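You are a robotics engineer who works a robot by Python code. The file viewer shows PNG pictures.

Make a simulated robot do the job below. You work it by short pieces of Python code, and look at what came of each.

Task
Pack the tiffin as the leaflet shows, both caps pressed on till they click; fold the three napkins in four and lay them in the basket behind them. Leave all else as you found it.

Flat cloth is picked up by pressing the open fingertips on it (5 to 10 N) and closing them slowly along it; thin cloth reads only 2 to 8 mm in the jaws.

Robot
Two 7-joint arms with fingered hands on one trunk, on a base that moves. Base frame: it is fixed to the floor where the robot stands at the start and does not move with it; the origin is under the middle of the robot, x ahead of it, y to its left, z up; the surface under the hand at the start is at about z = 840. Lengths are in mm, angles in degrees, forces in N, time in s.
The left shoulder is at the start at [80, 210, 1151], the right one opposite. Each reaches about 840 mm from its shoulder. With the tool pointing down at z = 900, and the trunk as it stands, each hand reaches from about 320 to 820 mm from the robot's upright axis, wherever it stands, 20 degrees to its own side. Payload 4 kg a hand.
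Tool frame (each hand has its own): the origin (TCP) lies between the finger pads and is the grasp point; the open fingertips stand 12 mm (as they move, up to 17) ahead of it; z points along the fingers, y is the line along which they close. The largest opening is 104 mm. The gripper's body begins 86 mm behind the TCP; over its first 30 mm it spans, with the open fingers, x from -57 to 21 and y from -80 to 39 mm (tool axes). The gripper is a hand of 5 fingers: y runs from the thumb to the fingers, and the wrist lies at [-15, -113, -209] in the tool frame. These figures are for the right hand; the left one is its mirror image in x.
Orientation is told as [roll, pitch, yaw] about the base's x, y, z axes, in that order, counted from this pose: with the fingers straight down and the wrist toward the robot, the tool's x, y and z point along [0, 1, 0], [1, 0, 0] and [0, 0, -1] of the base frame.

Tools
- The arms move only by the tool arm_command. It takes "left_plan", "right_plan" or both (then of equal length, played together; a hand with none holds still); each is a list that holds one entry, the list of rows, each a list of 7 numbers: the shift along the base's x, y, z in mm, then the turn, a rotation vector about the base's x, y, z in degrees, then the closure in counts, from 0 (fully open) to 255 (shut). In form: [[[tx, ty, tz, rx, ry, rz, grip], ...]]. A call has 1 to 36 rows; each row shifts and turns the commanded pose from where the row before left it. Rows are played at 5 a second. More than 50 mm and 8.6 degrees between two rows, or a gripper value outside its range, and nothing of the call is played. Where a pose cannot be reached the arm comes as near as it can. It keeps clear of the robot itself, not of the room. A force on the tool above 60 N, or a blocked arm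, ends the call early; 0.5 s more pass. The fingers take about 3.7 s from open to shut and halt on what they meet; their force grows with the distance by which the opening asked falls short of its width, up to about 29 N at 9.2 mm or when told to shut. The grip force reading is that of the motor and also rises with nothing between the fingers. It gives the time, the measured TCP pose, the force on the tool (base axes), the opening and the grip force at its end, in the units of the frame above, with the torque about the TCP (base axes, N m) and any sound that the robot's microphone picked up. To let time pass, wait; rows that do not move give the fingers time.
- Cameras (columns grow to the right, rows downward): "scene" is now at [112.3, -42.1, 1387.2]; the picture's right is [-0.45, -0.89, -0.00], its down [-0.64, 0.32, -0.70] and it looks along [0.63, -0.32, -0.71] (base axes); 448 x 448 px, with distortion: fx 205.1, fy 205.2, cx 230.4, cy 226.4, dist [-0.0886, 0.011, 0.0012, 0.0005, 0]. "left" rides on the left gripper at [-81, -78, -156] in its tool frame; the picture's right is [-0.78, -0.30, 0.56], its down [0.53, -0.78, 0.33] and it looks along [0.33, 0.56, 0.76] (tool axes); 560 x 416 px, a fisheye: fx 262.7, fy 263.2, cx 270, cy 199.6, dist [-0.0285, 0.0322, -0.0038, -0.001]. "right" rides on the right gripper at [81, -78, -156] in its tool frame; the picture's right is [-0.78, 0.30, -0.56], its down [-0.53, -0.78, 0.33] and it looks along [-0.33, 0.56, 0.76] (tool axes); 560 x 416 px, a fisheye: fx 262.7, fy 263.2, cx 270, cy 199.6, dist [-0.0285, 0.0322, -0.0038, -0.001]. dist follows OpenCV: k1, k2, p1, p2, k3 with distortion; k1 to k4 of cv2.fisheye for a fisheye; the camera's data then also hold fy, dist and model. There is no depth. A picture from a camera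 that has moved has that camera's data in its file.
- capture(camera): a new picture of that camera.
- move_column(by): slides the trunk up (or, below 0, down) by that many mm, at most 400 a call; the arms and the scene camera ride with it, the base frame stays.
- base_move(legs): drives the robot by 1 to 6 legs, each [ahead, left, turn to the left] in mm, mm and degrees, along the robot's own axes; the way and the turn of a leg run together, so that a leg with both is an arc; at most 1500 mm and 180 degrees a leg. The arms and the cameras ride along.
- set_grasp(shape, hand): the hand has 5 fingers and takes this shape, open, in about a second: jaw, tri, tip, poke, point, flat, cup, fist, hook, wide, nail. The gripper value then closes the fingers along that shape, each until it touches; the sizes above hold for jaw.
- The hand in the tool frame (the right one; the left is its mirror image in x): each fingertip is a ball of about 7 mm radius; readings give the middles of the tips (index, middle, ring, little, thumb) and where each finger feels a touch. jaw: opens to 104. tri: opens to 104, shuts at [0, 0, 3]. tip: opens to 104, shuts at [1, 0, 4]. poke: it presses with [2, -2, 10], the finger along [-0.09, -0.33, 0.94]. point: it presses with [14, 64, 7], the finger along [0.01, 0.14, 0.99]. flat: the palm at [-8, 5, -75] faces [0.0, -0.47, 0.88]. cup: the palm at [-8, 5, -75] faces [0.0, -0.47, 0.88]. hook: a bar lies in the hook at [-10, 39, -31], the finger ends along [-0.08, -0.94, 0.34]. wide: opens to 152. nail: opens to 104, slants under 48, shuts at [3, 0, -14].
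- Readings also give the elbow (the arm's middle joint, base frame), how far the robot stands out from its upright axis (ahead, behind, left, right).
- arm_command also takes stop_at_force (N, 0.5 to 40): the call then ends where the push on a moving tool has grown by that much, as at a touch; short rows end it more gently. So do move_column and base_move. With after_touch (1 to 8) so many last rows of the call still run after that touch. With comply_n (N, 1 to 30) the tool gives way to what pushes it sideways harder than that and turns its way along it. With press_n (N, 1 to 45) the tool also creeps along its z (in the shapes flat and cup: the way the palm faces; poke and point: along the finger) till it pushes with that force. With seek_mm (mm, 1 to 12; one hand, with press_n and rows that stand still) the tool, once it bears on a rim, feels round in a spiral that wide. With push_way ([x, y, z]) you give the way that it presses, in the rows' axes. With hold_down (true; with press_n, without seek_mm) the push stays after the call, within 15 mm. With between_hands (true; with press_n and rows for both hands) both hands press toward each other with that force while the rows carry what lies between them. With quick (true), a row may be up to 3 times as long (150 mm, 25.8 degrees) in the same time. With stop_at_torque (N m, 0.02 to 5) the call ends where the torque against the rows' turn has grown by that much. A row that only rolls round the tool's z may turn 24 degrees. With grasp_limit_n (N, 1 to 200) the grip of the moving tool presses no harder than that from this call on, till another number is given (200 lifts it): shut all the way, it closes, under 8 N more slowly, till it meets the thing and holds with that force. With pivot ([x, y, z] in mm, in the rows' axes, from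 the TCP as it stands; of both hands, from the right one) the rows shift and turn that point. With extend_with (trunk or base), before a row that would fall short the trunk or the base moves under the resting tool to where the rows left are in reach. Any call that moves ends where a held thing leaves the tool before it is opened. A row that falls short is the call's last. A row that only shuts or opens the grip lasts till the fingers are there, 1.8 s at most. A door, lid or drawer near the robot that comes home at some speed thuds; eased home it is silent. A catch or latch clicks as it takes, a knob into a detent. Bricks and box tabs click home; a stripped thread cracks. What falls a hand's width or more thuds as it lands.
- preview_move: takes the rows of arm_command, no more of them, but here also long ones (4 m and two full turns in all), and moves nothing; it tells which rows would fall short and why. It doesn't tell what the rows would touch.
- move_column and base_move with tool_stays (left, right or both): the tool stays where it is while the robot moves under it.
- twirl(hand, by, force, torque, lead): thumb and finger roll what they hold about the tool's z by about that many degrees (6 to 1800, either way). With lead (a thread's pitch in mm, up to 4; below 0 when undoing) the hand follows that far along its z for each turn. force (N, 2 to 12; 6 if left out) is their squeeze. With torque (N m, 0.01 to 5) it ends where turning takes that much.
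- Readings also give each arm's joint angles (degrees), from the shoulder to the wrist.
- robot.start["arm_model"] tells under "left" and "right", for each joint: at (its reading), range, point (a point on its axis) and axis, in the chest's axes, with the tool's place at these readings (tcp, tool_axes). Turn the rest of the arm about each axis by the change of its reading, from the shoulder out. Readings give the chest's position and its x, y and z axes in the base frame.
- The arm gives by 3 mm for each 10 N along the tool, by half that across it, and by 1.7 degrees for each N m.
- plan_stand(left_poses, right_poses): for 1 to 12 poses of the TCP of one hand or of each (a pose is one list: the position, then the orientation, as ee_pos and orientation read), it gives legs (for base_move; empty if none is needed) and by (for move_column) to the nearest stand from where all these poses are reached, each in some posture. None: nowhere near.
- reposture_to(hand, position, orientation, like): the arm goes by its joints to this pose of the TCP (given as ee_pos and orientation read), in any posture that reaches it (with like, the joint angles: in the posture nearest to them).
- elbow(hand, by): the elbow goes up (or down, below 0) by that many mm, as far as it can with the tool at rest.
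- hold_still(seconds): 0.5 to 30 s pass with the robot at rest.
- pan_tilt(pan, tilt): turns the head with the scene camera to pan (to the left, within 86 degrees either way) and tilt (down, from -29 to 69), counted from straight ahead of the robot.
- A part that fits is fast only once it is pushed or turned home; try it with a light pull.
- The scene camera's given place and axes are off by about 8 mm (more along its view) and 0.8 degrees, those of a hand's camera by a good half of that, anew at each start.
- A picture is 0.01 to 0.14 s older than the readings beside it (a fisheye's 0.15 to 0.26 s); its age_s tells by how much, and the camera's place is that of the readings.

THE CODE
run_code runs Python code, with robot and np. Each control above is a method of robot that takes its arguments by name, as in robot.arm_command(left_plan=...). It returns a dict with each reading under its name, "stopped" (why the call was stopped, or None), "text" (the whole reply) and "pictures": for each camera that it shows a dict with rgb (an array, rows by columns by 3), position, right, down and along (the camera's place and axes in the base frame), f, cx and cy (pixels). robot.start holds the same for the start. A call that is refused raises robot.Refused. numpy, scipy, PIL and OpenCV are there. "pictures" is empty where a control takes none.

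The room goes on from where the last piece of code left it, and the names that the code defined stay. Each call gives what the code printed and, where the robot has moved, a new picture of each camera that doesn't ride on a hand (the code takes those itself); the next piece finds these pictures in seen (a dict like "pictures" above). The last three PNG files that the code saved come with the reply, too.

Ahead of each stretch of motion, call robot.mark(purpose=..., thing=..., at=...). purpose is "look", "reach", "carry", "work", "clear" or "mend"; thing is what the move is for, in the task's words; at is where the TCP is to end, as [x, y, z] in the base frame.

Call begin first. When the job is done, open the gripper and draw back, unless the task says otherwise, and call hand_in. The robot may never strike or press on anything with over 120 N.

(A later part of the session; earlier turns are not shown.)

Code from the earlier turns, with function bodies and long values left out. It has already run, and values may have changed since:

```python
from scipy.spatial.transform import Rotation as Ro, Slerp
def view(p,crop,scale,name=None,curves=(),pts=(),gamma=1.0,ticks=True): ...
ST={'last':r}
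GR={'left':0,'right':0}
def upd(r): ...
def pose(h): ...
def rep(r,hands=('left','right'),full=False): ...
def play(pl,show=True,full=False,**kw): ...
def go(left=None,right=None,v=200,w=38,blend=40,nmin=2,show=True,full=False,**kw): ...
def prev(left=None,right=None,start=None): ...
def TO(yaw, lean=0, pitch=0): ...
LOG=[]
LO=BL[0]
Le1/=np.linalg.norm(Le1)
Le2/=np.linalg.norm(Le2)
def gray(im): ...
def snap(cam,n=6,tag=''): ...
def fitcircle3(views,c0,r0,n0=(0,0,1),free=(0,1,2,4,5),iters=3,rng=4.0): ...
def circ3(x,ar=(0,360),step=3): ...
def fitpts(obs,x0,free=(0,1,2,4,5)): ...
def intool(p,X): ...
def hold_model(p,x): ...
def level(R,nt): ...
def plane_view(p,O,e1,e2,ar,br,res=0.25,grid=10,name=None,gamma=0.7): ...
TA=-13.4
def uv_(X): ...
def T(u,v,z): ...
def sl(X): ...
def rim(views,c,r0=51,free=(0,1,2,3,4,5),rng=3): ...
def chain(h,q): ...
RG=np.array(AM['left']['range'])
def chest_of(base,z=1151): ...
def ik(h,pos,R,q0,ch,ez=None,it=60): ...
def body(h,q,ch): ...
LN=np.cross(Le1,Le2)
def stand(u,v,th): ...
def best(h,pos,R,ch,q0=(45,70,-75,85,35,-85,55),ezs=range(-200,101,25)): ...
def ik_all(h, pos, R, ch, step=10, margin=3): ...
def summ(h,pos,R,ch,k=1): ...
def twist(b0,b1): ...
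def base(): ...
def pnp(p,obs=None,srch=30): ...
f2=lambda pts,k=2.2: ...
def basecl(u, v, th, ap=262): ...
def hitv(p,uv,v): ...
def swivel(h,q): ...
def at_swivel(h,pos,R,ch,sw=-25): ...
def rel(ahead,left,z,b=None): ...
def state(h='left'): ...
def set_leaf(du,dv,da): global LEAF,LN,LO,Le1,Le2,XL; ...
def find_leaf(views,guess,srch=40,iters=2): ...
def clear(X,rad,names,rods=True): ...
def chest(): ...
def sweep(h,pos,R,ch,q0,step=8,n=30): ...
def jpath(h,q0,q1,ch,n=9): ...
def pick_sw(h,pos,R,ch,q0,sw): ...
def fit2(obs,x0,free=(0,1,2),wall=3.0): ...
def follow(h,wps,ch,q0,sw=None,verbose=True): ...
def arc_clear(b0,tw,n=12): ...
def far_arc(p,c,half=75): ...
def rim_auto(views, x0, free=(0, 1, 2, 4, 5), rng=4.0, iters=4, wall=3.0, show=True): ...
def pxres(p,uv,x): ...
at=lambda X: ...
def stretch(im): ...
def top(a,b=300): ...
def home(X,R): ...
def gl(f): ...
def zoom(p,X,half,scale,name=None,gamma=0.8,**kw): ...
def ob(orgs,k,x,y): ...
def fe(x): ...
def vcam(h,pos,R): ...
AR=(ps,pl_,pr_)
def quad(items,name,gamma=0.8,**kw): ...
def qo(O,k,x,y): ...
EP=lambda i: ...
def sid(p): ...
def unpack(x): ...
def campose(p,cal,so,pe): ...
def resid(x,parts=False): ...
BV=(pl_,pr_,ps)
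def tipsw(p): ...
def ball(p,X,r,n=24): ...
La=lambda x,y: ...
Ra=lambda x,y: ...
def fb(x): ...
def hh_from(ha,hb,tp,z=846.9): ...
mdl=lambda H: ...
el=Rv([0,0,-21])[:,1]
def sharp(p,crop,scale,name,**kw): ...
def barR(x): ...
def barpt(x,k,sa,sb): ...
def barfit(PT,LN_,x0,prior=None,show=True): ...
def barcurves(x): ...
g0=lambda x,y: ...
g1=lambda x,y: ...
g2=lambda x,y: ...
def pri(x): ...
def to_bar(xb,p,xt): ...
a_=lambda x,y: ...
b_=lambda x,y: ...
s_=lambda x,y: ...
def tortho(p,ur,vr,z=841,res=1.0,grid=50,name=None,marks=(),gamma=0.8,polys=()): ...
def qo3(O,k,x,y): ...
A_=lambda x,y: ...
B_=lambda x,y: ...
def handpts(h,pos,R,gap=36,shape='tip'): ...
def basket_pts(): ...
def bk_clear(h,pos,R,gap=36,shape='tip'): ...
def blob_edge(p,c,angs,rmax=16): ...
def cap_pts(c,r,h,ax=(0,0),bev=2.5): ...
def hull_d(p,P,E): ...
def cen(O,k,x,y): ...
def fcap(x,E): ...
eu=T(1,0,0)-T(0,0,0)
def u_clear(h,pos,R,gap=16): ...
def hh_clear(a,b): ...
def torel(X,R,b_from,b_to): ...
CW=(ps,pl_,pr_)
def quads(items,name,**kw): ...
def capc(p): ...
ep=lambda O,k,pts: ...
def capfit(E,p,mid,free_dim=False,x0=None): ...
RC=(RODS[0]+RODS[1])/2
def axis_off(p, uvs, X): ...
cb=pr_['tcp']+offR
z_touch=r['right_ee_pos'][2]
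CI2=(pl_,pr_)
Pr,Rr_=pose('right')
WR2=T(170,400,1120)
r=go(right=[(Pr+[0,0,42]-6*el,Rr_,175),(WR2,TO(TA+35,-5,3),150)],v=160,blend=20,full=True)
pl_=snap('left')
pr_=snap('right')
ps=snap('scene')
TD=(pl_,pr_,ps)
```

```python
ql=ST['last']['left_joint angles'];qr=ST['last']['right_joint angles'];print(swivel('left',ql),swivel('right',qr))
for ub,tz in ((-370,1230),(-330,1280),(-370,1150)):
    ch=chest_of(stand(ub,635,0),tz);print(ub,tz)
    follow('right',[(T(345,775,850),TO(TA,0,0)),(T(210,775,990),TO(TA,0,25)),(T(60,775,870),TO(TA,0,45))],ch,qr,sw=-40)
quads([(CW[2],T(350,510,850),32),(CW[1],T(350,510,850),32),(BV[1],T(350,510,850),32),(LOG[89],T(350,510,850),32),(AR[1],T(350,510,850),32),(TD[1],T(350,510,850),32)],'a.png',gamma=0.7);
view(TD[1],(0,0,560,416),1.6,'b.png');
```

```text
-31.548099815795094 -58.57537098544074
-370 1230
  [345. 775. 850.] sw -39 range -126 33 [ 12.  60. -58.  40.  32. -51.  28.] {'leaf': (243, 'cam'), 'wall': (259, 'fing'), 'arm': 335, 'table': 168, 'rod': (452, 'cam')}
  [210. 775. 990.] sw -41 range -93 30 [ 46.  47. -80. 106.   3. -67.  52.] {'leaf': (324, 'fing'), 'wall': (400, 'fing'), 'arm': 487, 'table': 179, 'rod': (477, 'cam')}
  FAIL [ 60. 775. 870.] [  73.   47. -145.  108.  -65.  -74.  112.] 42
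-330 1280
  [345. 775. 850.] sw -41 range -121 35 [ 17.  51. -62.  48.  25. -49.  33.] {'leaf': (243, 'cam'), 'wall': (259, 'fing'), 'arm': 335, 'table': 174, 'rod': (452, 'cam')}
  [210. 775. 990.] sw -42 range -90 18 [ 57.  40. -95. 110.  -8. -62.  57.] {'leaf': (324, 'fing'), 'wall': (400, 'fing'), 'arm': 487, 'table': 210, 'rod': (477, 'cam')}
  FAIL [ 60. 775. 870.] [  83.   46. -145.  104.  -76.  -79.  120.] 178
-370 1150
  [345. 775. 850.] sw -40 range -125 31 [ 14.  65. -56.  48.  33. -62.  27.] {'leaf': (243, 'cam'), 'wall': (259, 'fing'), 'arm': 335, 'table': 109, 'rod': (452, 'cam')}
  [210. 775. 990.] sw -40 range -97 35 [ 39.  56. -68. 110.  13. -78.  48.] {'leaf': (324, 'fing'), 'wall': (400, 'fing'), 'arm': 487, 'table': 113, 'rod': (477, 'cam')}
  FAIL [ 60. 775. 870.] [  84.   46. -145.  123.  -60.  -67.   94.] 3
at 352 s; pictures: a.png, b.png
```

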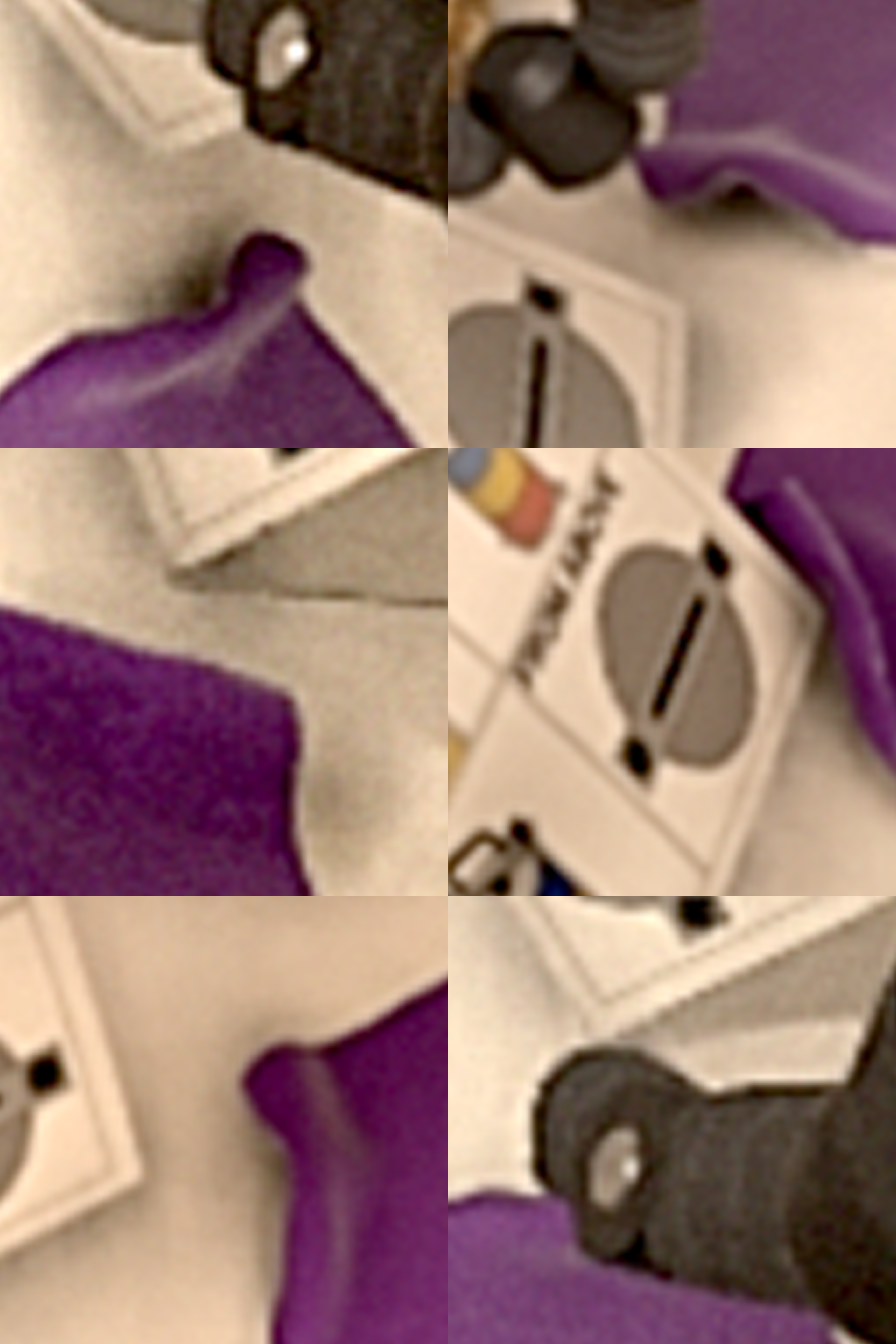

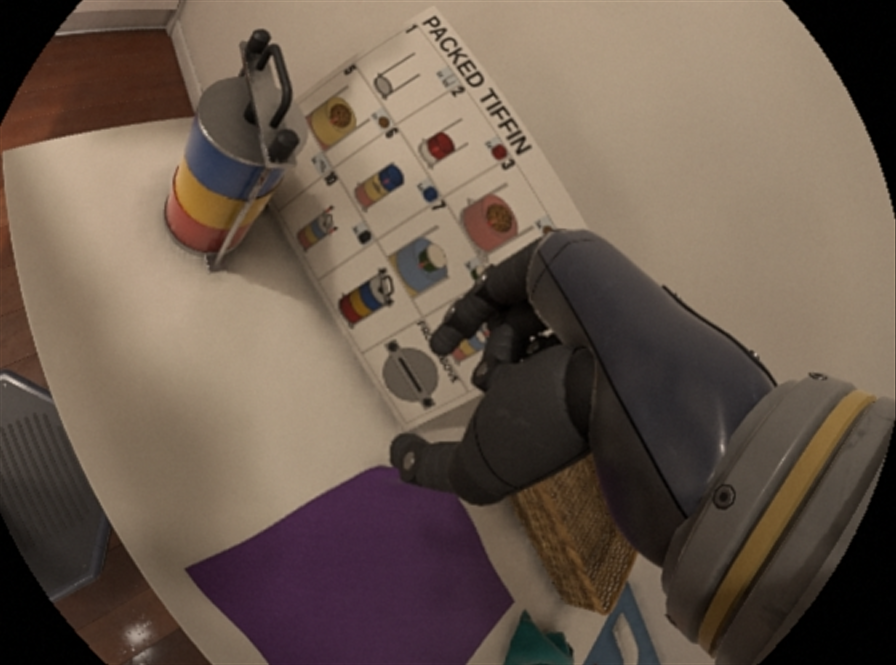

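```python
def feas(h,pos,R,ch,n=25,seed=0):
    rng=np.random.default_rng(seed);sols=[]
    base_q=np.array([40,45,-80,100,10,-60,30.])
    for k in range(n):
        q,e=ik(h,pos,R,np.clip(base_q+rng.normal(0,1,7)*[30,25,35,20,50,30,50],RG[:,0]+3,RG[:,1]-3),ch,None,80)
        if e<1: sols.append(q)
    sols.sort(key=lambda q:swivel(h,q));return sols
for ub,tz,pit in ((-370,1230,35),(-370,1230,45),(-400,1200,45),(-370,1150,45)):
    ch=chest_of(stand(ub,635,0),tz);S_=feas('right',T(88,770,868),TO(TA,0,pit),ch)
    print(ub,tz,pit,len(S_))
    for q in S_[::max(1,len(S_)//4)]: print('   ',round(swivel('right',q)),np.round(q))
```

```text
-370 1230 35 25
    -135 [ 55. -37. -41. 110.  33. -18. -60.]
    -110 [ 23. -25. -27. 110. -22. -16.  11.]
    -60 [ 103.   29. -145.  110.  -52.  -45.   78.]
    -56 [  98.   31. -143.  110.  -52.  -48.   81.]
    5 [  46.   64. -142.  110.  -33.  -82.  120.]
-370 1230 45 12
    -129 [  42.  -34.  -33.  105.  104.  -11. -124.]
    -115 [ 24. -29. -25. 105.   7.   4. -18.]
    -108 [ 12. -26. -19. 105.  64.   7. -71.]
    -38 [  81.   40. -144.  105.  -67.  -61.  106.]
-400 1200 45 24
    -122 [ 46. -29. -40. 107.  51.  -8. -70.]
    -110 [ 28. -23. -31. 107. -31.  -6.  20.]
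    -63 [ 105.   26. -143.  107.  -67.  -40.   87.]
    -57 [  98.   29. -140.  107.  -66.  -44.   89.]
-370 1150 45 25
    -131 [ 48. -38. -40. 119.  39. -15. -63.]
    -111 [ 21. -28. -28. 119. -26. -13.  13.]
    -59 [ 102.   32. -145.  119.  -59.  -49.   80.]
    -56 [  98.   34. -143.  119.  -59.  -51.   82.]
    7 [  45.   70. -141.  119.  -38.  -92.  118.]
at 352 s; pictures: none, as the robot has not moved
```

```python
S5=stand(-385,635,0)
robot.mark(purpose='reach',thing='purple napkin, far corners',at=[float(v) for v in T(340,775,850)])
for h in ('left','right'):
    r=upd(robot.set_grasp(shape='tri',hand=h));GR[h]=0
Rn0=TO(base()[2],0,0)
r=go(left=[(rel(520,200,1150),TO(base()[2]-15,0,0),110)],right=[(rel(520,-150,1140),Rn0,110)],v=180,show=False)
tw_=twist(base(),S5);print(tw_)
r=upd(robot.base_move(legs=[[float(v) for v in tw_]]))
r=upd(robot.move_column(by=-130));rep(r,full=True)
print(uv_(np.r_[base()[:2],0]),TA-base()[2],uv_(pose('left')[0]),uv_(pose('right')[0]))
ps=snap('scene');pl_=snap('left');pr_=snap('right');PV=(ps,pl_,pr_)
tortho(pl_,(0,480),(380,900),z=844,res=0.6,name='a.png');tortho(pr_,(0,480),(380,900),z=844,res=0.6,name='b.png');tortho(ps,(0,480),(380,900),z=844,res=0.6,name='c.png');
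```

```text
[-122.6 -340.     0.1]
left pos [507.0, -351.5, 1020.6] ori [0.1, -0.1, -28.3] F [0.8, 1.6, 0.2] T [-0.11, 0.2, -0.03] gap 58.2 gf 0.1
   tips [[-8.0, 37.4, 3.2], [8.2, 37.1, 3.9], [25.4, -7.2, -55.6], [35.6, -8.5, -61.7], [0.5, -36.8, 2.9]] 
    q [54.5, 72.7, -69.6, 106.1, 59.5, -81.1, 28.3] elbow [287.0, -40.0, 1106.0]
right pos [426.7, -691.8, 1010.3] ori [0.1, -0.2, -13.0] F [1.7, 1.5, 0.3] T [-0.35, 0.28, -0.1] gap 59.1 gf 0.0
   tips [[9.2, 36.7, 3.9], [-8.7, 36.1, 3.5], [-24.6, -6.9, -54.3], [-36.1, -8.7, -61.9], [-0.3, -38.7, 3.3]] 
    q [27.5, 50.2, -45.6, 107.8, 23.8, -105.4, 32.2] elbow [148.0, -806.0, 999.0]
t 361.3 base [-41.7, -428.7, -13.5] chest [-37.1, -427.7, 1201.8]
[-380.8  638.2    0. ] 0.09999999999999964 [ 135.1  436.  1020.6] [ 135.8  785.6 1010.3]
at 361 s; pictures: scene, a.png, b.png, c.png
```

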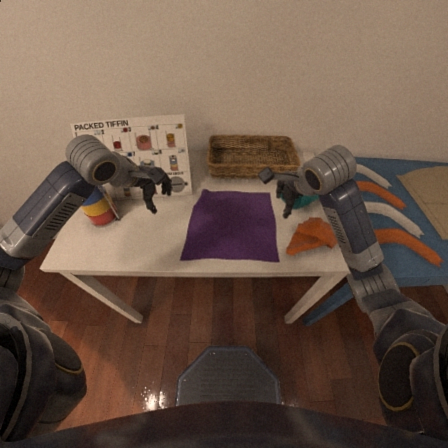

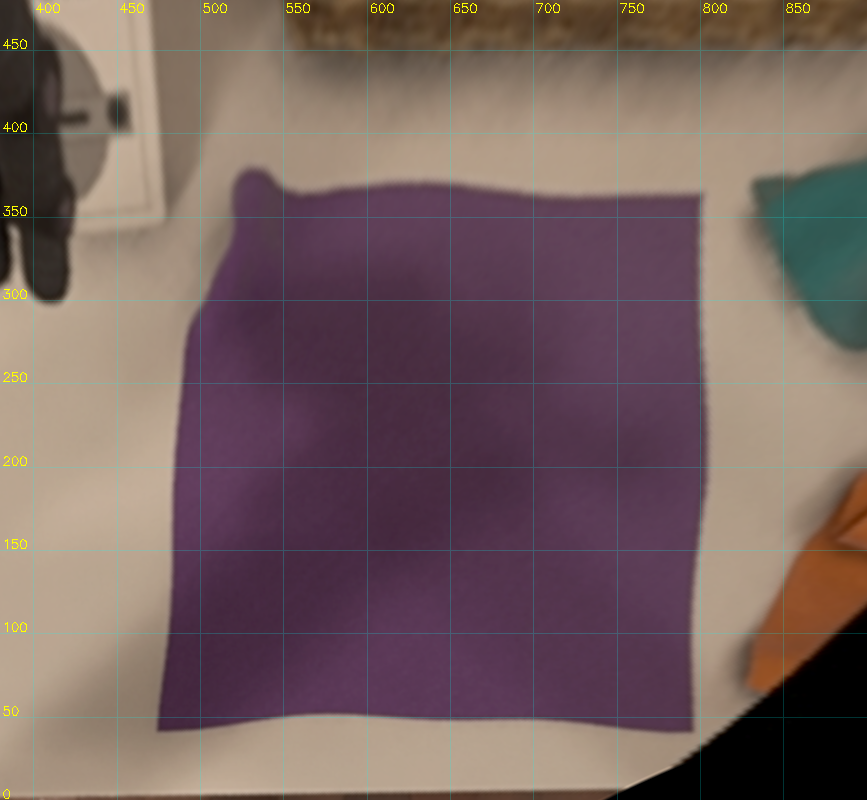

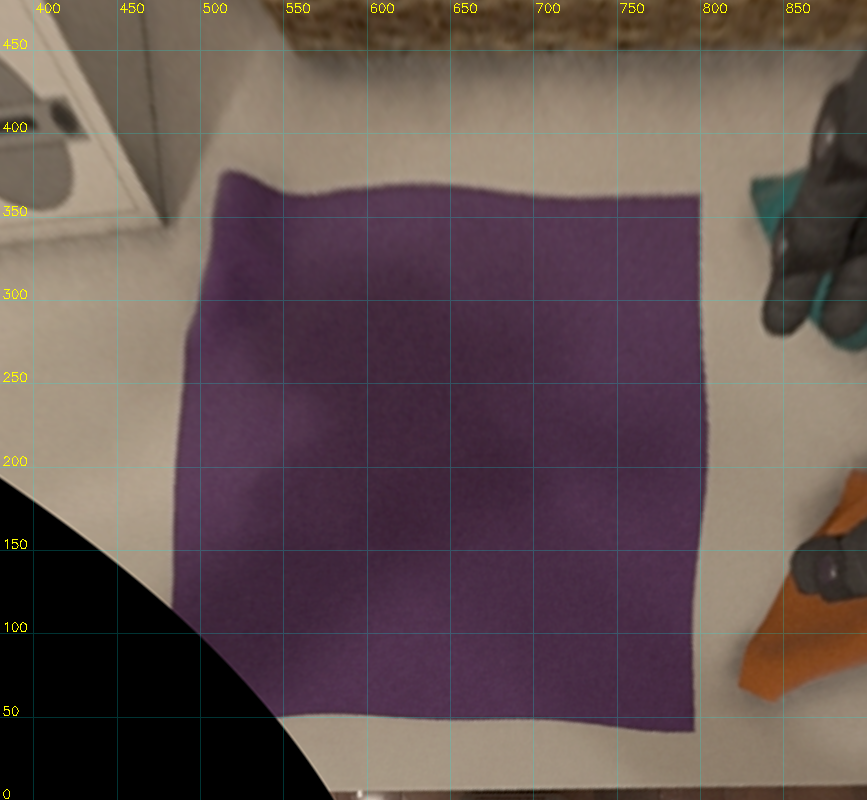

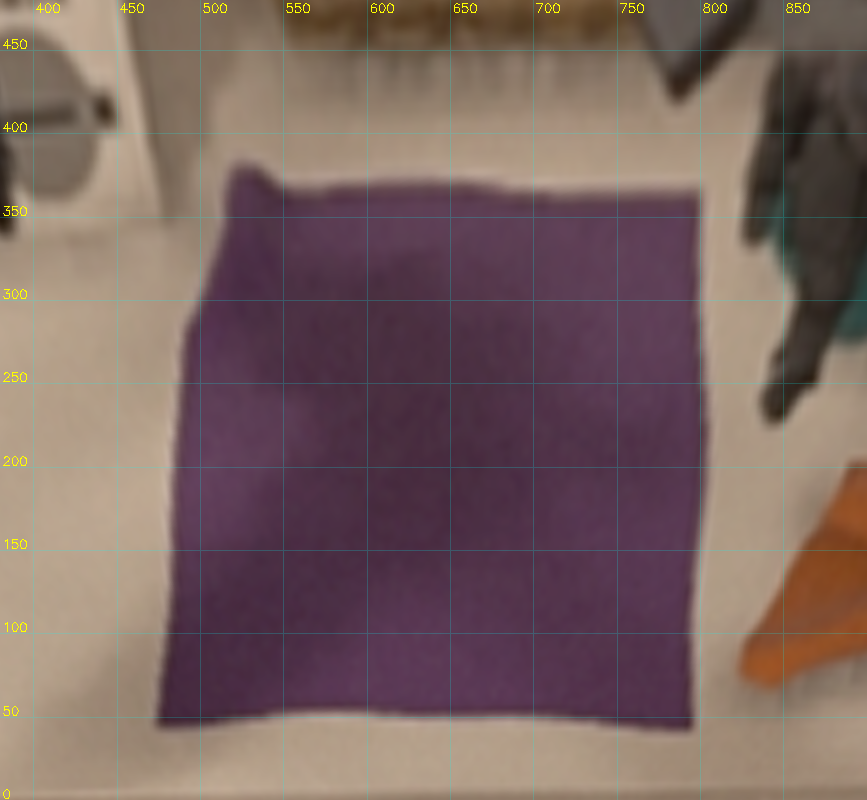

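```python
PY=0.6  # napkin's turn
def Rt(yaw=0,lean=0,pitch=0): return TO(TA+yaw,lean,pitch)
pL,pR=T(328,550,861),T(328,773,861)
def foldwps(v,dv=-4):
    return [(T(290,v,905),Rt(0,0,8)),(T(205,v+dv/2,952),Rt(0,0,22)),(T(130,v+dv,915),Rt(0,0,34)),(T(90,v+dv,872),Rt(0,0,40))]
prev(left=[(pL+[0,0,50],Rt(0,0,-1)),(pL,Rt(0,0,-1))]+foldwps(550),right=[(pR+[0,0,50],Rt(0,0,-1)),(pR,Rt(0,0,-1))]+foldwps(773));
set_leaf(9.3,2.4,4.7)
X,r_=handpts('left',pL,Rt(0,0,-1),45,'jaw');d=X-LO;a=d@Le1;b=d@Le2;n=d@LN
print('leaflet clearance',(np.sqrt((a-np.clip(a,-5,422))**2+(b-np.clip(b,-15,300))**2+(n-np.clip(n,-6,4))**2)-r_).min(),uv_(top(420,-12)),uv_(top(420,300)),bk_clear('right',pR,Rt(),45,'jaw'))
```

```text
every row is in reach
left fingertips at the last pose, as now bent (base frame): [[466.0, -463.0, 892.0], [470.0, -446.0, 892.0], [404.0, -414.0, 909.0], [401.0, -402.0, 913.0], [412.0, -442.0, 845.0]]
right fingertips at the last pose, as now bent (base frame): [[418.0, -664.0, 892.0], [413.0, -681.0, 891.0], [340.0, -680.0, 909.0], [333.0, -690.0, 914.0], [359.0, -659.0, 845.0]]
leaflet clearance 20.72507268642617 [342.3 477.9 837.1] [ 496.   461.5 1108. ] 60
at 361 s; pictures: scene
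```

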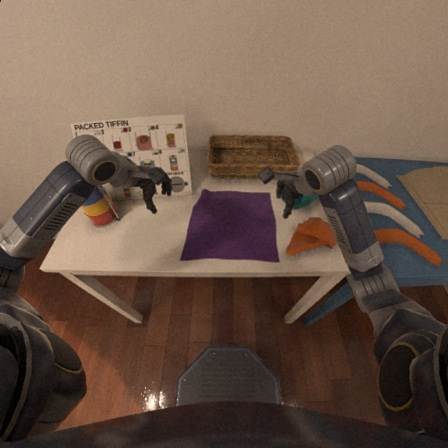

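```python
YL,YR=-13,13
def leaf_clear(h,pos,R,gap=45):
    X,r_=handpts(h,pos,R,gap,'jaw');d=X-LO;a=d@Le1;b=d@Le2;n=d@LN
    return round(float((np.sqrt((a-np.clip(a,-5,422))**2+(b-np.clip(b,-15,300))**2+(n-np.clip(n,-6,4))**2)-r_).min()))
pL,pR=T(327,549,861),T(327,773,861)
print(leaf_clear('left',pL,Rt(YL,0,-1)),hh_clear((pL,Rt(YL,0,-1)),(pR,Rt(YR,0,-1))))
r=go(left=[(pL+[0,0,60]-25*eu,Rt(YL,0,-1),145),(pL,Rt(YL,0,-1),145)],right=[(pR+[0,0,60]-25*eu,Rt(YR,0,-1),145),(pR,Rt(YR,0,-1),145)],v=160,blend=30,full=True)
def pinch_rows(h,g0,n=10,back=21,pre=3,post=2):
    y=pose(h)[1][:,1].copy();y[2]=0;y/=np.linalg.norm(y);d=-y*back/n
    return [[0,0,0,0,0,0,g0]]*pre+[[float(d[0]),float(d[1]),0,0,0,0,float(round(g0+(255-g0)*(k+1)/n))] for k in range(n)]+[[0,0,0,0,0,0,255]]*post
robot.mark(purpose='work',thing='pinch up the purple napkin',at=[float(v) for v in T(306,773,857)])
r=play({h:pinch_rows(h,145) for h in ('left','right')},press_n=7,grasp_limit_n=25,full=True)
ps=snap('scene');pl_=snap('left');pr_=snap('right');PP=(ps,pl_,pr_)
view(pl_,(150,60,560,416),2.1,'a.png',gamma=0.7);view(pr_,(0,60,410,416),2.1,'b.png',gamma=0.7);
```

```text
29 39
  > left joints allow a turn about the tool's z of: [40.0, -60.0]
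  > right joints allow a turn about the tool's z of: [70.0, -40.0]
left pos [667.6, -506.2, 860.4] ori [-0.1, 1.1, -26.5] F [-0.4, 1.7, 1.0] T [-0.19, 0.03, 0.14] gap 44.4 gf 0.1
   tips [[-9.2, 29.2, 3.9], [9.3, 30.3, 3.8], [25.4, -7.2, -55.6], [35.6, -8.5, -61.7], [0.0, -29.5, 3.4]] 
    q [12.3, 68.7, -73.0, 43.8, 51.2, -51.4, 20.7] elbow [364.0, -227.0, 1087.0]
right pos [616.5, -723.8, 860.6] ori [0.0, 1.0, -0.4] F [-0.6, 2.0, 1.6] T [-0.47, 0.06, -0.11] gap 44.7 gf 0.1
   tips [[9.2, 28.3, 3.7], [-8.1, 28.8, 4.0], [-24.8, -7.0, -56.6], [-36.1, -8.7, -61.9], [-0.5, -29.8, 3.0]] 
    q [12.7, 58.5, -44.0, 46.4, 33.1, -58.8, 5.6] elbow [207.0, -772.0, 1033.0]
t 364.6 base [-41.7, -428.8, -13.5] chest [-35.8, -428.8, 1201.5]
  > left joints allow a turn about the tool's z of: [50.0, -70.0]
  > right joints allow a turn about the tool's z of: [80.0, -50.0]
left pos [649.5, -497.7, 851.5] ori [-0.2, 0.6, -26.4] F [1.3, 1.6, 7.8] T [-0.29, -0.03, 0.06] gap 6.2 gf 24.8
    left_mean force [1.23, 1.46, 7.86]
    left_touch [[-5.8, 9.7, 10.5], None, None, None, None]
   tips [[-10.1, 9.1, 3.0], [11.1, 6.1, 1.7], [25.0, -4.4, -64.5], [37.4, -6.2, -69.2], [-1.1, -0.6, 0.0]] 
    q [16.4, 65.8, -74.2, 51.0, 47.5, -52.1, 24.3] elbow [356.0, -208.0, 1074.0]
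right pos [594.4, -723.9, 851.2] ori [-0.1, 1.0, -0.4] F [0.0, 1.7, 1.7] T [-0.29, 0.23, -0.12] gap 0.0 gf 25.6
    right_mean force [1.06, 1.75, 1.9]
   tips [[10.7, 0.4, 2.9], [-8.2, 2.4, 2.2], [-25.5, -6.9, -59.2], [-36.7, -7.6, -65.2], [1.3, 1.4, 0.5]] 
    q [15.9, 54.1, -44.8, 53.4, 30.9, -60.5, 6.8] elbow [188.0, -777.0, 1014.0]
t 368.1 base [-41.7, -428.7, -13.5] chest [-36.9, -428.5, 1201.5]
at 368 s; pictures: scene, a.png, b.png
```

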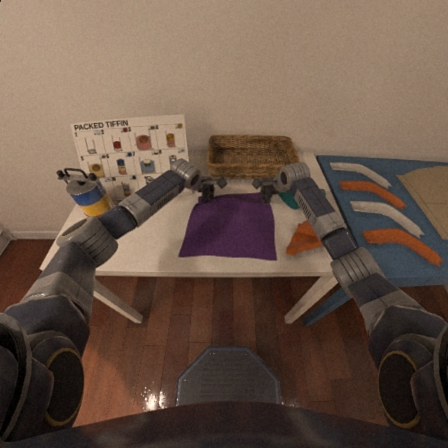

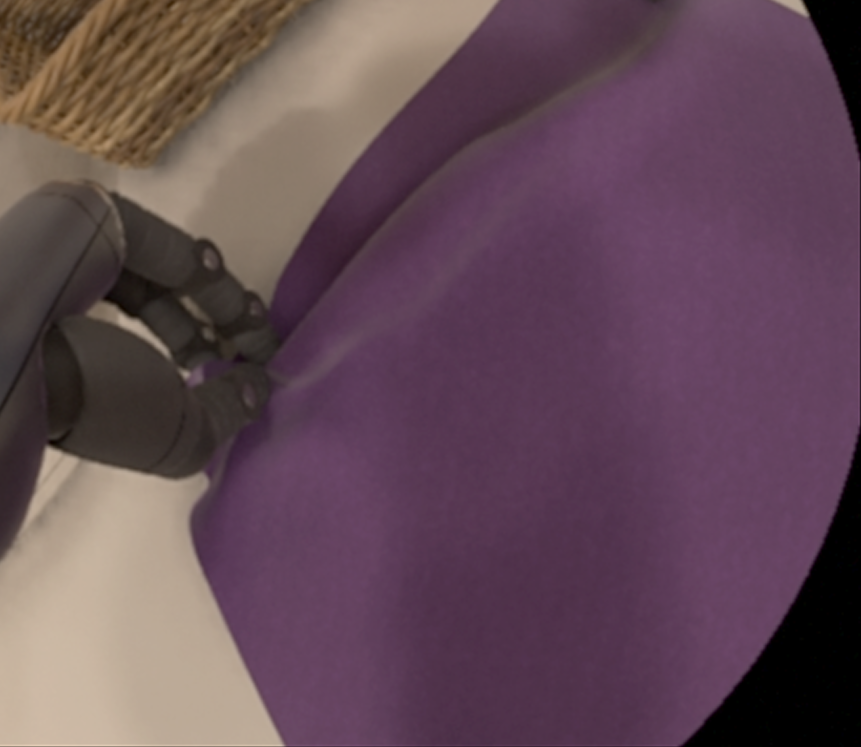

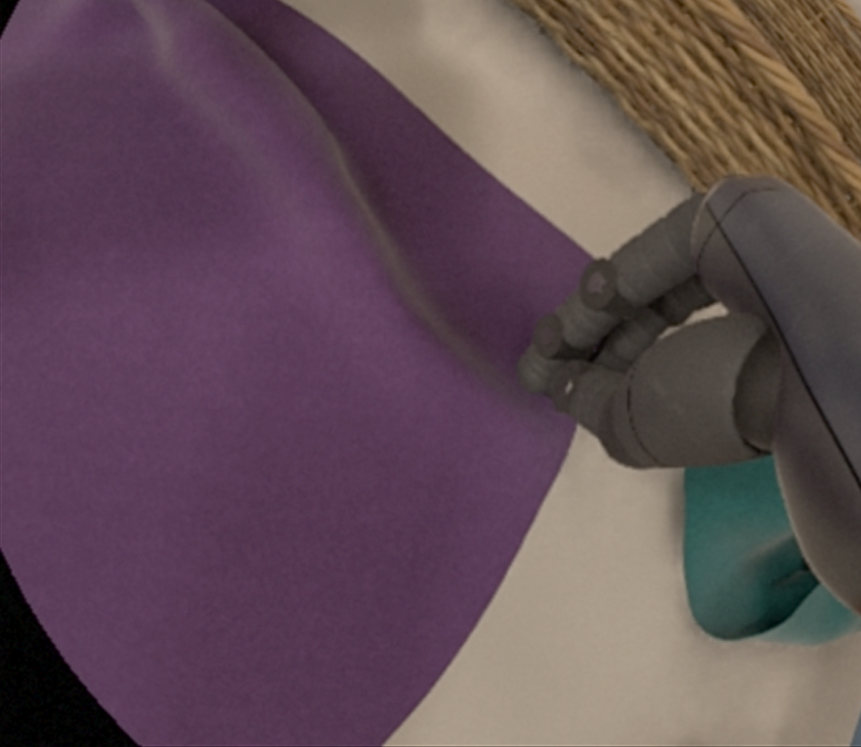

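```python
tortho(ps,(0,480),(380,900),z=842,res=0.6,name='a.png',marks=[uv_(pose('right')[0]),uv_(pose('left')[0])]);tortho(pr_,(150,430),(600,900),z=842,res=0.35,name='b.png',marks=[uv_(pose('right')[0])])
print(uv_(pose('right')[0]),uv_(pose('left')[0]))
```

```text
[306.4 778.  851.2] [307.6 545.2 851.5]
at 368 s; pictures: a.png, b.png
```

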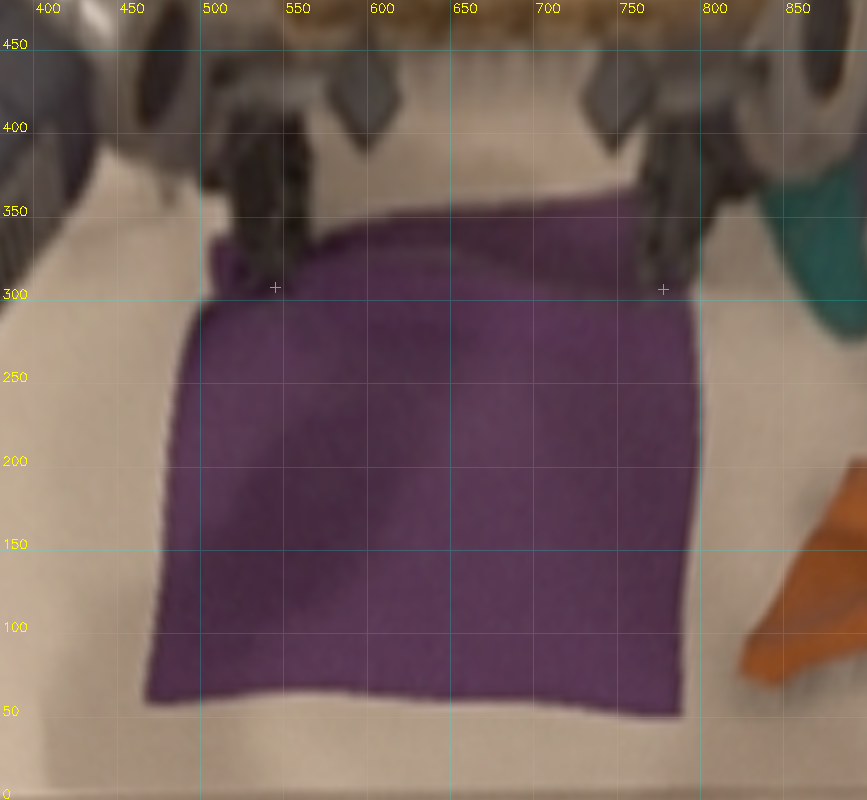

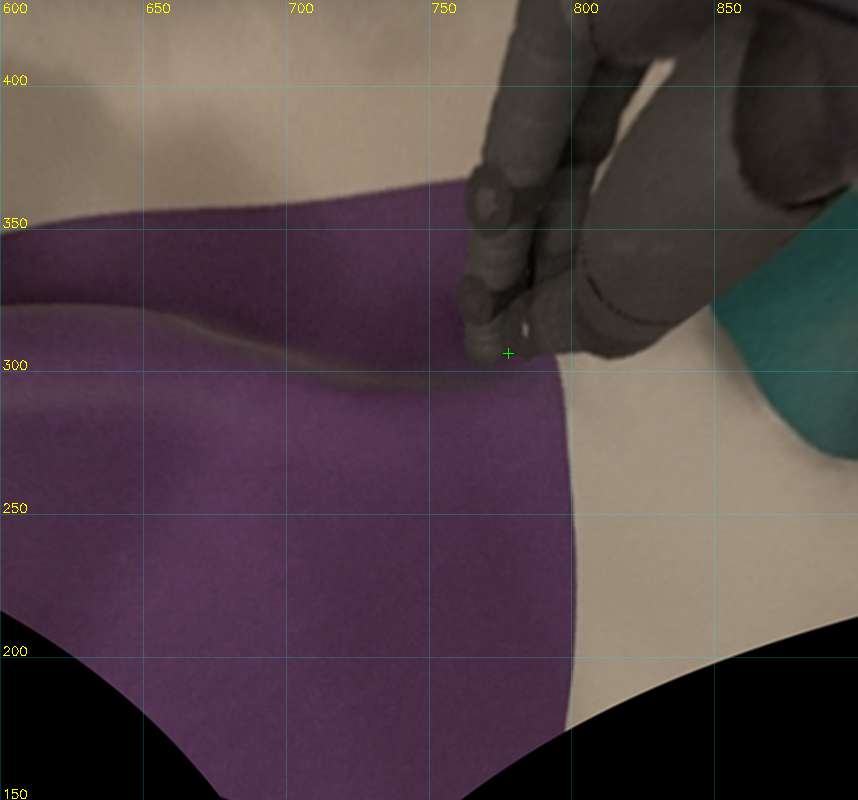

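```python
robot.mark(purpose='mend',thing='pinch the purple napkin\'s far right corner again',at=[float(v) for v in T(312,768,850)])
Pr,Rr_=pose('right')
r=go(right=[(Pr+[0,0,10],Rr_,235),(T(334,763,862),Rr_,145),(T(334,763,854),Rr_,145)],v=60,blend=3,show=False)
r=play({'right':pinch_rows('right',145,pre=6)},press_n=9,full=True)
pr_=snap('right');pl_=snap('left')
view(pr_,(130,130,410,370),3,'b.png',gamma=0.7);view(pl_,(220,170,340,290),7,'a.png',gamma=0.7);
```

```text
STOPPED: stopped in row 13 (right hand): the held thing left the tool; the commanded pose is now the measured one
  > right joints allow a turn about the tool's z of: [70.0, -40.0]
  > stopped in row 13 (right hand): the held thing left the tool; the commanded pose is now the measured one
right pos [615.0, -715.3, 850.0] ori [0.2, 0.4, -0.4] F [-0.1, 3.4, 2.4] T [-0.49, -0.1, -0.1] gap 11.8 gf 24.3
   tips [[8.3, 9.7, 1.9], [-8.7, 7.3, 1.6], [-25.3, -7.1, -57.3], [-36.4, -8.5, -63.3], [0.6, 0.8, -1.6]] 
    q [11.9, 56.8, -43.2, 46.8, 31.5, -57.4, 6.2] elbow [204.0, -766.0, 1025.0]
t 374.1 base [-41.7, -428.7, -13.4] chest [-36.5, -428.4, 1201.3]
at 375 s; pictures: scene, b.png, a.png
```

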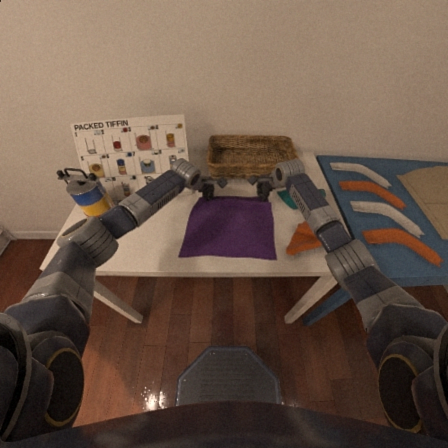

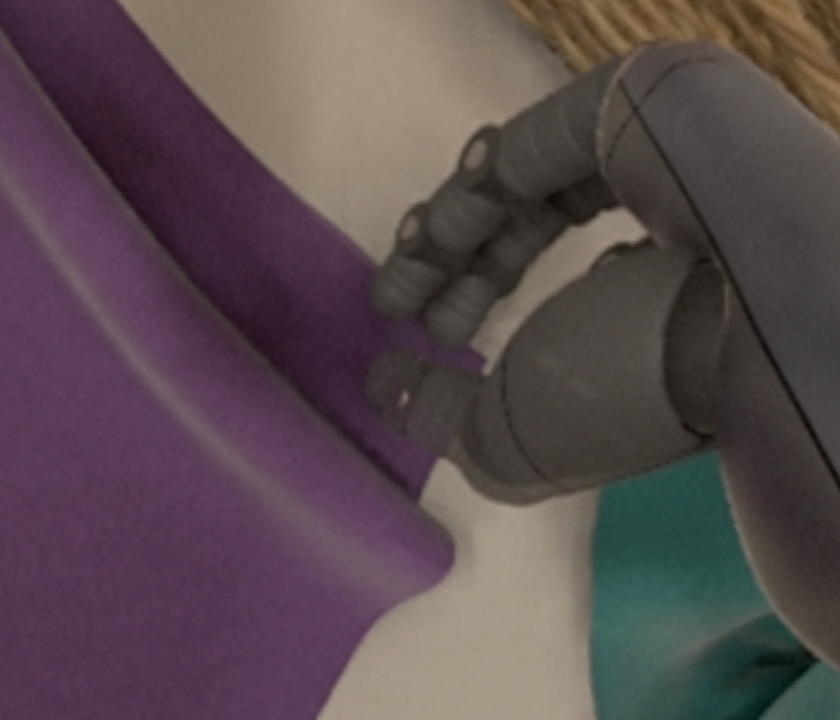

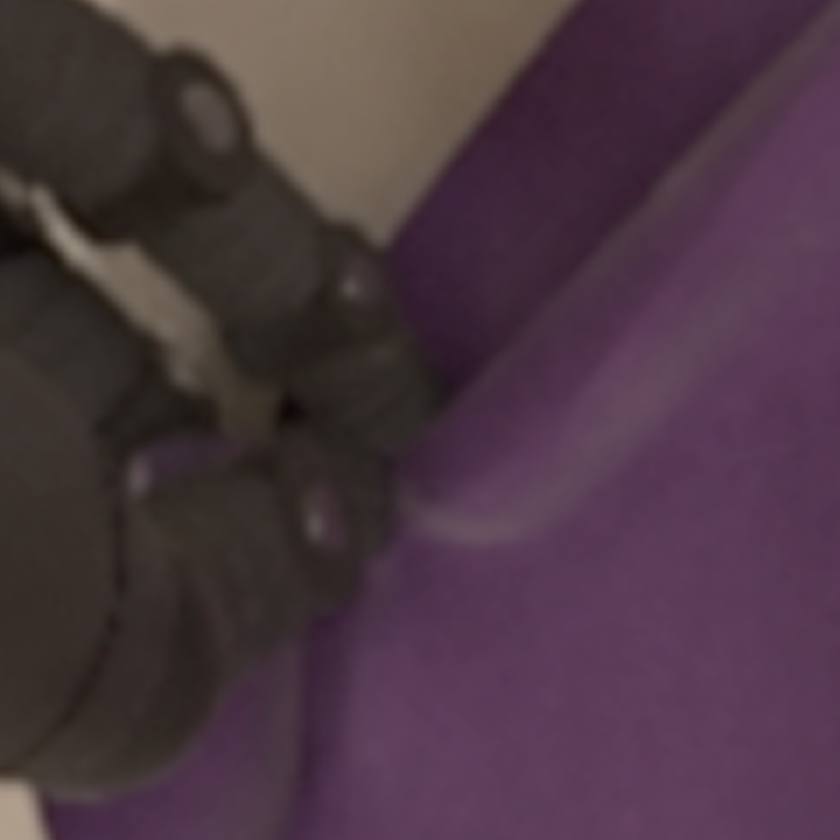

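```python
r=upd(robot.hold_still(seconds=0.5));rep(r,full=True)
ps=snap('scene');pr_=snap('right');pl_=snap('left')
tw=tipsw(pr_);view(pr_,(130,130,410,370),3,'b.png',gamma=0.7,curves=[ball(pr_,tw[k],7) for k in (0,1,4)])
tortho(ps,(0,480),(380,900),z=842,res=0.6,name='a.png',marks=[uv_(pose('right')[0]),uv_(pose('left')[0])])
view(pl_,(150,0,560,416),2,'c.png',gamma=0.7);print(GR,uv_(pose('right')[0]))
```

```text
left pos [648.7, -499.0, 852.3] ori [-0.4, 0.7, -26.5] F [-0.7, 1.1, 2.0] T [-0.1, -0.02, 0.05] gap 2.0 gf 24.9
    left_mean force [-0.58, 1.02, 1.86]
   tips [[-8.9, 6.5, 3.9], [12.4, 3.5, 0.6], [24.8, -3.9, -65.3], [37.5, -5.6, -71.2], [0.1, 1.2, -1.0]] 
    q [16.3, 65.8, -74.0, 51.0, 47.7, -52.2, 24.1] elbow [356.0, -208.0, 1074.0]
right pos [615.0, -715.6, 852.5] ori [0.2, 0.3, -0.4] F [-1.5, 2.1, 5.3] T [-0.36, -0.15, -0.06] gap 14.0 gf 0.1
    right_mean force [-1.51, 2.15, 5.26]
   tips [[9.2, 14.1, 4.2], [-8.9, 14.3, 3.9], [-24.8, -7.4, -54.6], [-36.6, -7.3, -61.9], [0.3, -15.6, 3.2]] 
    q [12.0, 56.8, -43.2, 47.0, 31.5, -57.5, 6.2] elbow [204.0, -767.0, 1025.0]
t 375.2 base [-41.7, -428.8, -13.5] chest [-37.0, -428.4, 1201.5]
{'left': 255, 'right': 255} [324.5 765.1 852.5]
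at 375 s; pictures: scene, b.png, a.png, c.png
```

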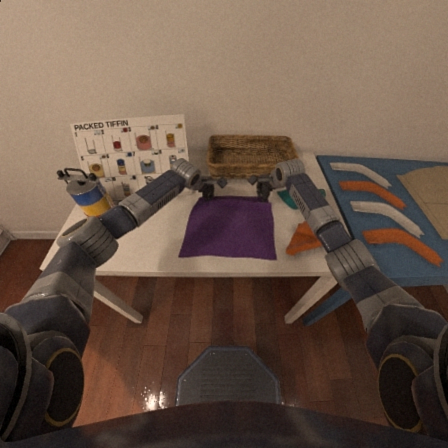

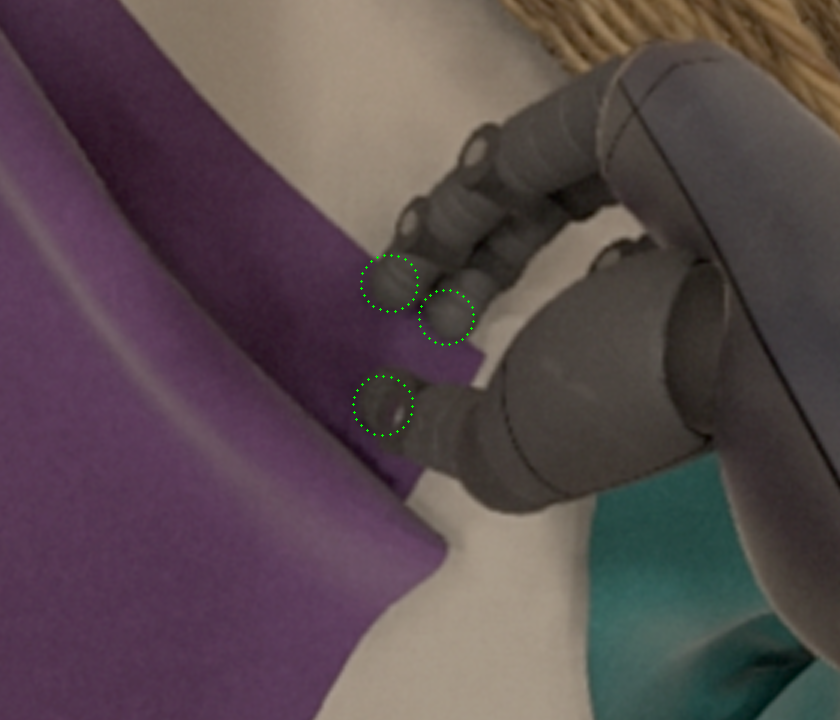

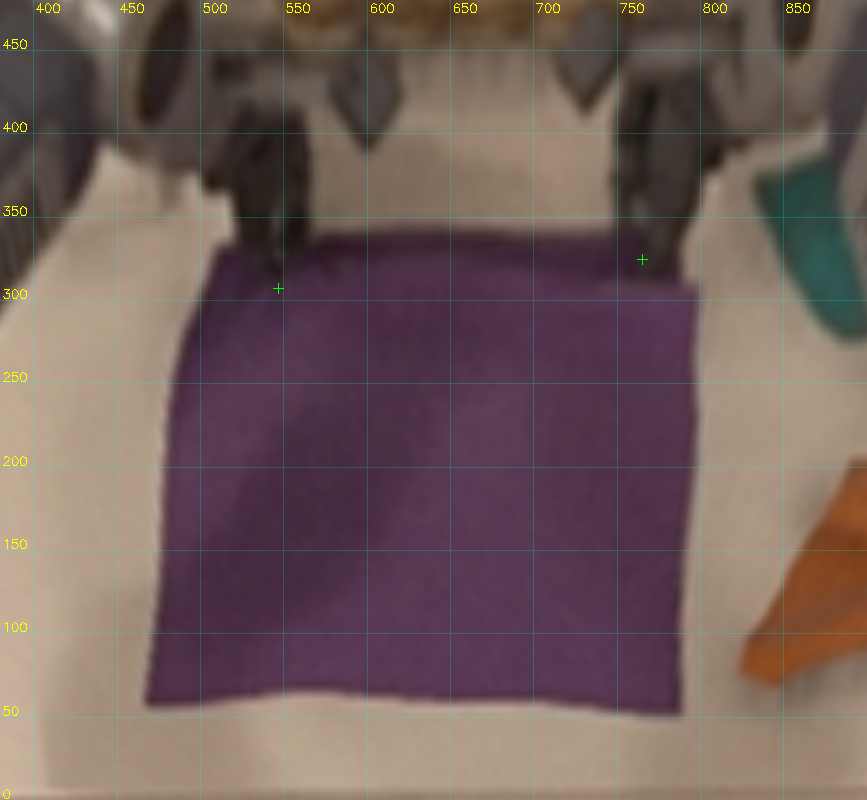

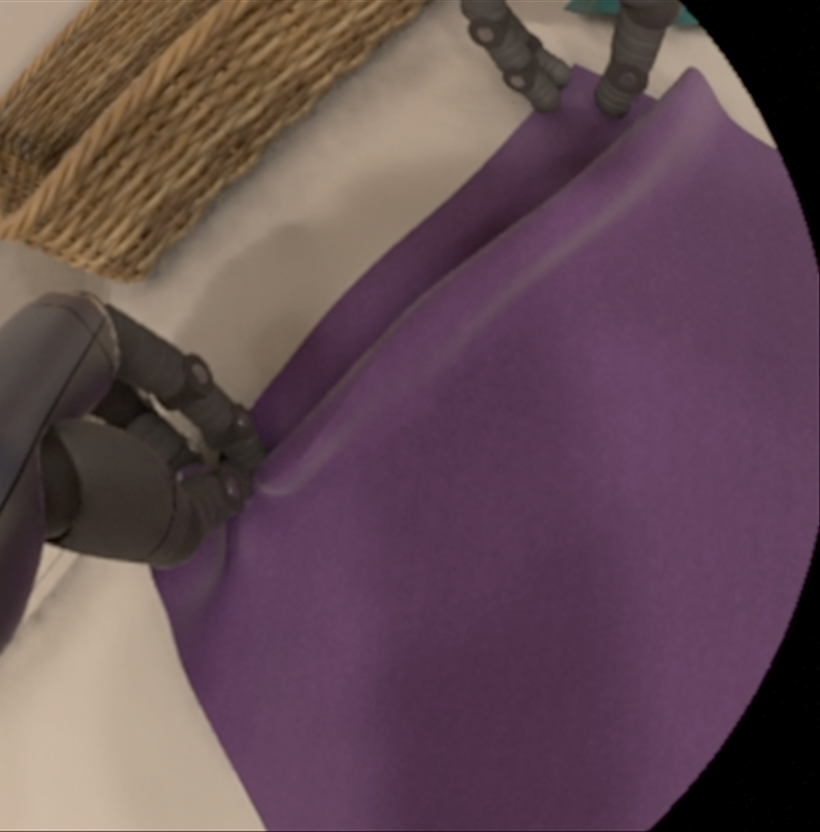

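```python
GR['right']=222
Pr,Rr_=pose('right')
r=go(right=[(T(335,763,852.8),Rt(YR,0,-0.5),145)],v=25,show=False)
r=go(right=[(T(333,763,853.5),Rt(YR,0,2.5),145)],v=25,full=True)
pr_=snap('right');tw=tipsw(pr_);view(pr_,(130,130,410,370),3,'a.png',gamma=0.7,curves=[ball(pr_,tw[k],7) for k in (0,1,4)])
r=play({'right':[[0,0,0,0,0,0,145]]*5},press_n=8,full=True)
```

```text
> right joints allow a turn about the tool's z of: [70.0, -40.0]
right pos [623.2, -715.4, 853.1] ori [0.0, -2.0, -0.3] F [0.0, 2.2, 2.3] T [-0.27, 0.04, -0.11] gap 43.3 gf 0.1
   tips [[8.6, 29.3, 4.5], [-9.0, 29.1, 4.2], [-24.8, -7.4, -54.6], [-36.6, -7.3, -61.9], [-0.5, -28.6, 3.0]] 
    q [11.8, 56.5, -42.9, 46.8, 30.7, -54.8, 6.3] elbow [203.0, -765.0, 1024.0]
t 378.5 base [-41.7, -428.8, -13.5] chest [-36.6, -428.5, 1201.5]
  > right joints allow a turn about the tool's z of: [70.0, -40.0]
right pos [624.2, -715.3, 853.3] ori [0.0, -2.0, -0.3] F [1.3, 1.1, 7.8] T [-0.24, 0.37, -0.06] gap 43.4 gf 0.1
    right_mean force [0.65, 1.33, 7.64]
   tips [[8.6, 29.3, 4.5], [-9.0, 29.1, 4.2], [-24.8, -7.4, -54.6], [-36.6, -7.3, -61.9], [0.3, -28.9, 3.5]] 
    q [11.6, 56.7, -42.8, 46.3, 30.8, -54.7, 6.1] elbow [204.0, -765.0, 1025.0]
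t 379.8 base [-41.7, -428.8, -13.5] chest [-37.0, -428.3, 1201.5]
at 380 s; pictures: scene, a.png
```

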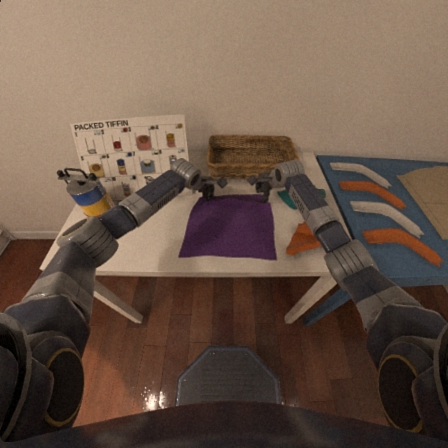

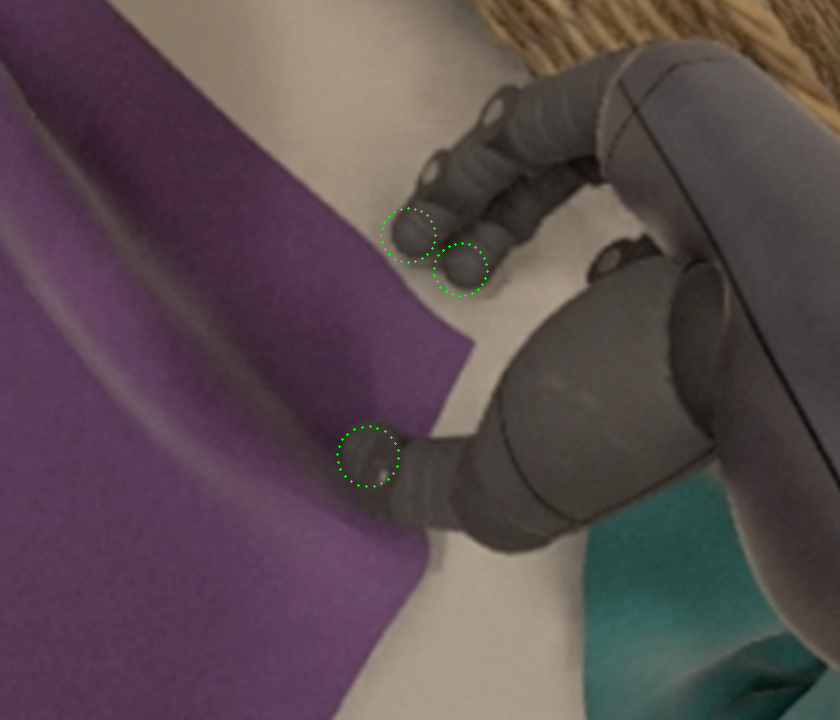

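```python
Pr,Rr_=pose('right');rv=Ro.from_matrix(Rt(YR,0,0.6)@Rr_.T).as_rotvec(degrees=True);print(rv)
r=play({'right':[[0,0,0,*map(float,rv),145]]+[[0,0,0,0,0,0,145]]*3},press_n=9,full=True)
r=play({'right':[[0,0,0,0,0,0,float(g)] for g in np.round(np.linspace(154,255,12))]+[[0,0,0,0,0,0,255]]*2},press_n=9,full=True)
pr_=snap('right');pl_=snap('left');view(pr_,(130,130,410,370),3,'a.png',gamma=0.7);view(pl_,(380,0,540,120),5.5,'b.png',gamma=0.7);
```

```text
[ 0.   1.4 -0.1]
  > right joints allow a turn about the tool's z of: [70.0, -40.0]
right pos [624.5, -715.6, 852.2] ori [-0.3, -0.9, -0.3] F [1.4, 2.5, 8.7] T [-0.42, 0.36, -0.13] gap 45.6 gf 0.1
    right_mean force [1.92, 1.84, 7.76]
   tips [[8.6, 29.3, 4.5], [-9.0, 29.1, 4.2], [-24.8, -7.4, -54.6], [-36.6, -7.3, -61.9], [0.1, -31.1, 4.0]] 
    q [10.9, 57.6, -42.8, 44.7, 31.2, -55.3, 5.8] elbow [208.0, -763.0, 1029.0]
t 380.8 base [-41.7, -428.8, -13.5] chest [-37.0, -428.2, 1201.5]
  > right joints allow a turn about the tool's z of: [70.0, -40.0]
right pos [624.7, -714.3, 850.6] ori [-0.1, -1.4, -0.3] F [0.7, 1.8, 10.8] T [-0.18, 0.1, 0.08] gap 3.5 gf 25.7
    right_mean force [0.33, 2.0, 8.61]
   tips [[6.8, 6.5, 3.0], [-6.2, 5.6, 1.5], [-25.0, -4.8, -66.0], [-36.4, -6.3, -70.5], [2.7, -0.5, 0.1]] 
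    q [10.9, 57.1, -42.7, 44.9, 31.0, -54.5, 5.8] elbow [207.0, -763.0, 1026.0]
t 386.2 base [-41.7, -428.7, -13.4] chest [-37.6, -427.9, 1201.6]
at 386 s; pictures: scene, a.png, b.png
```

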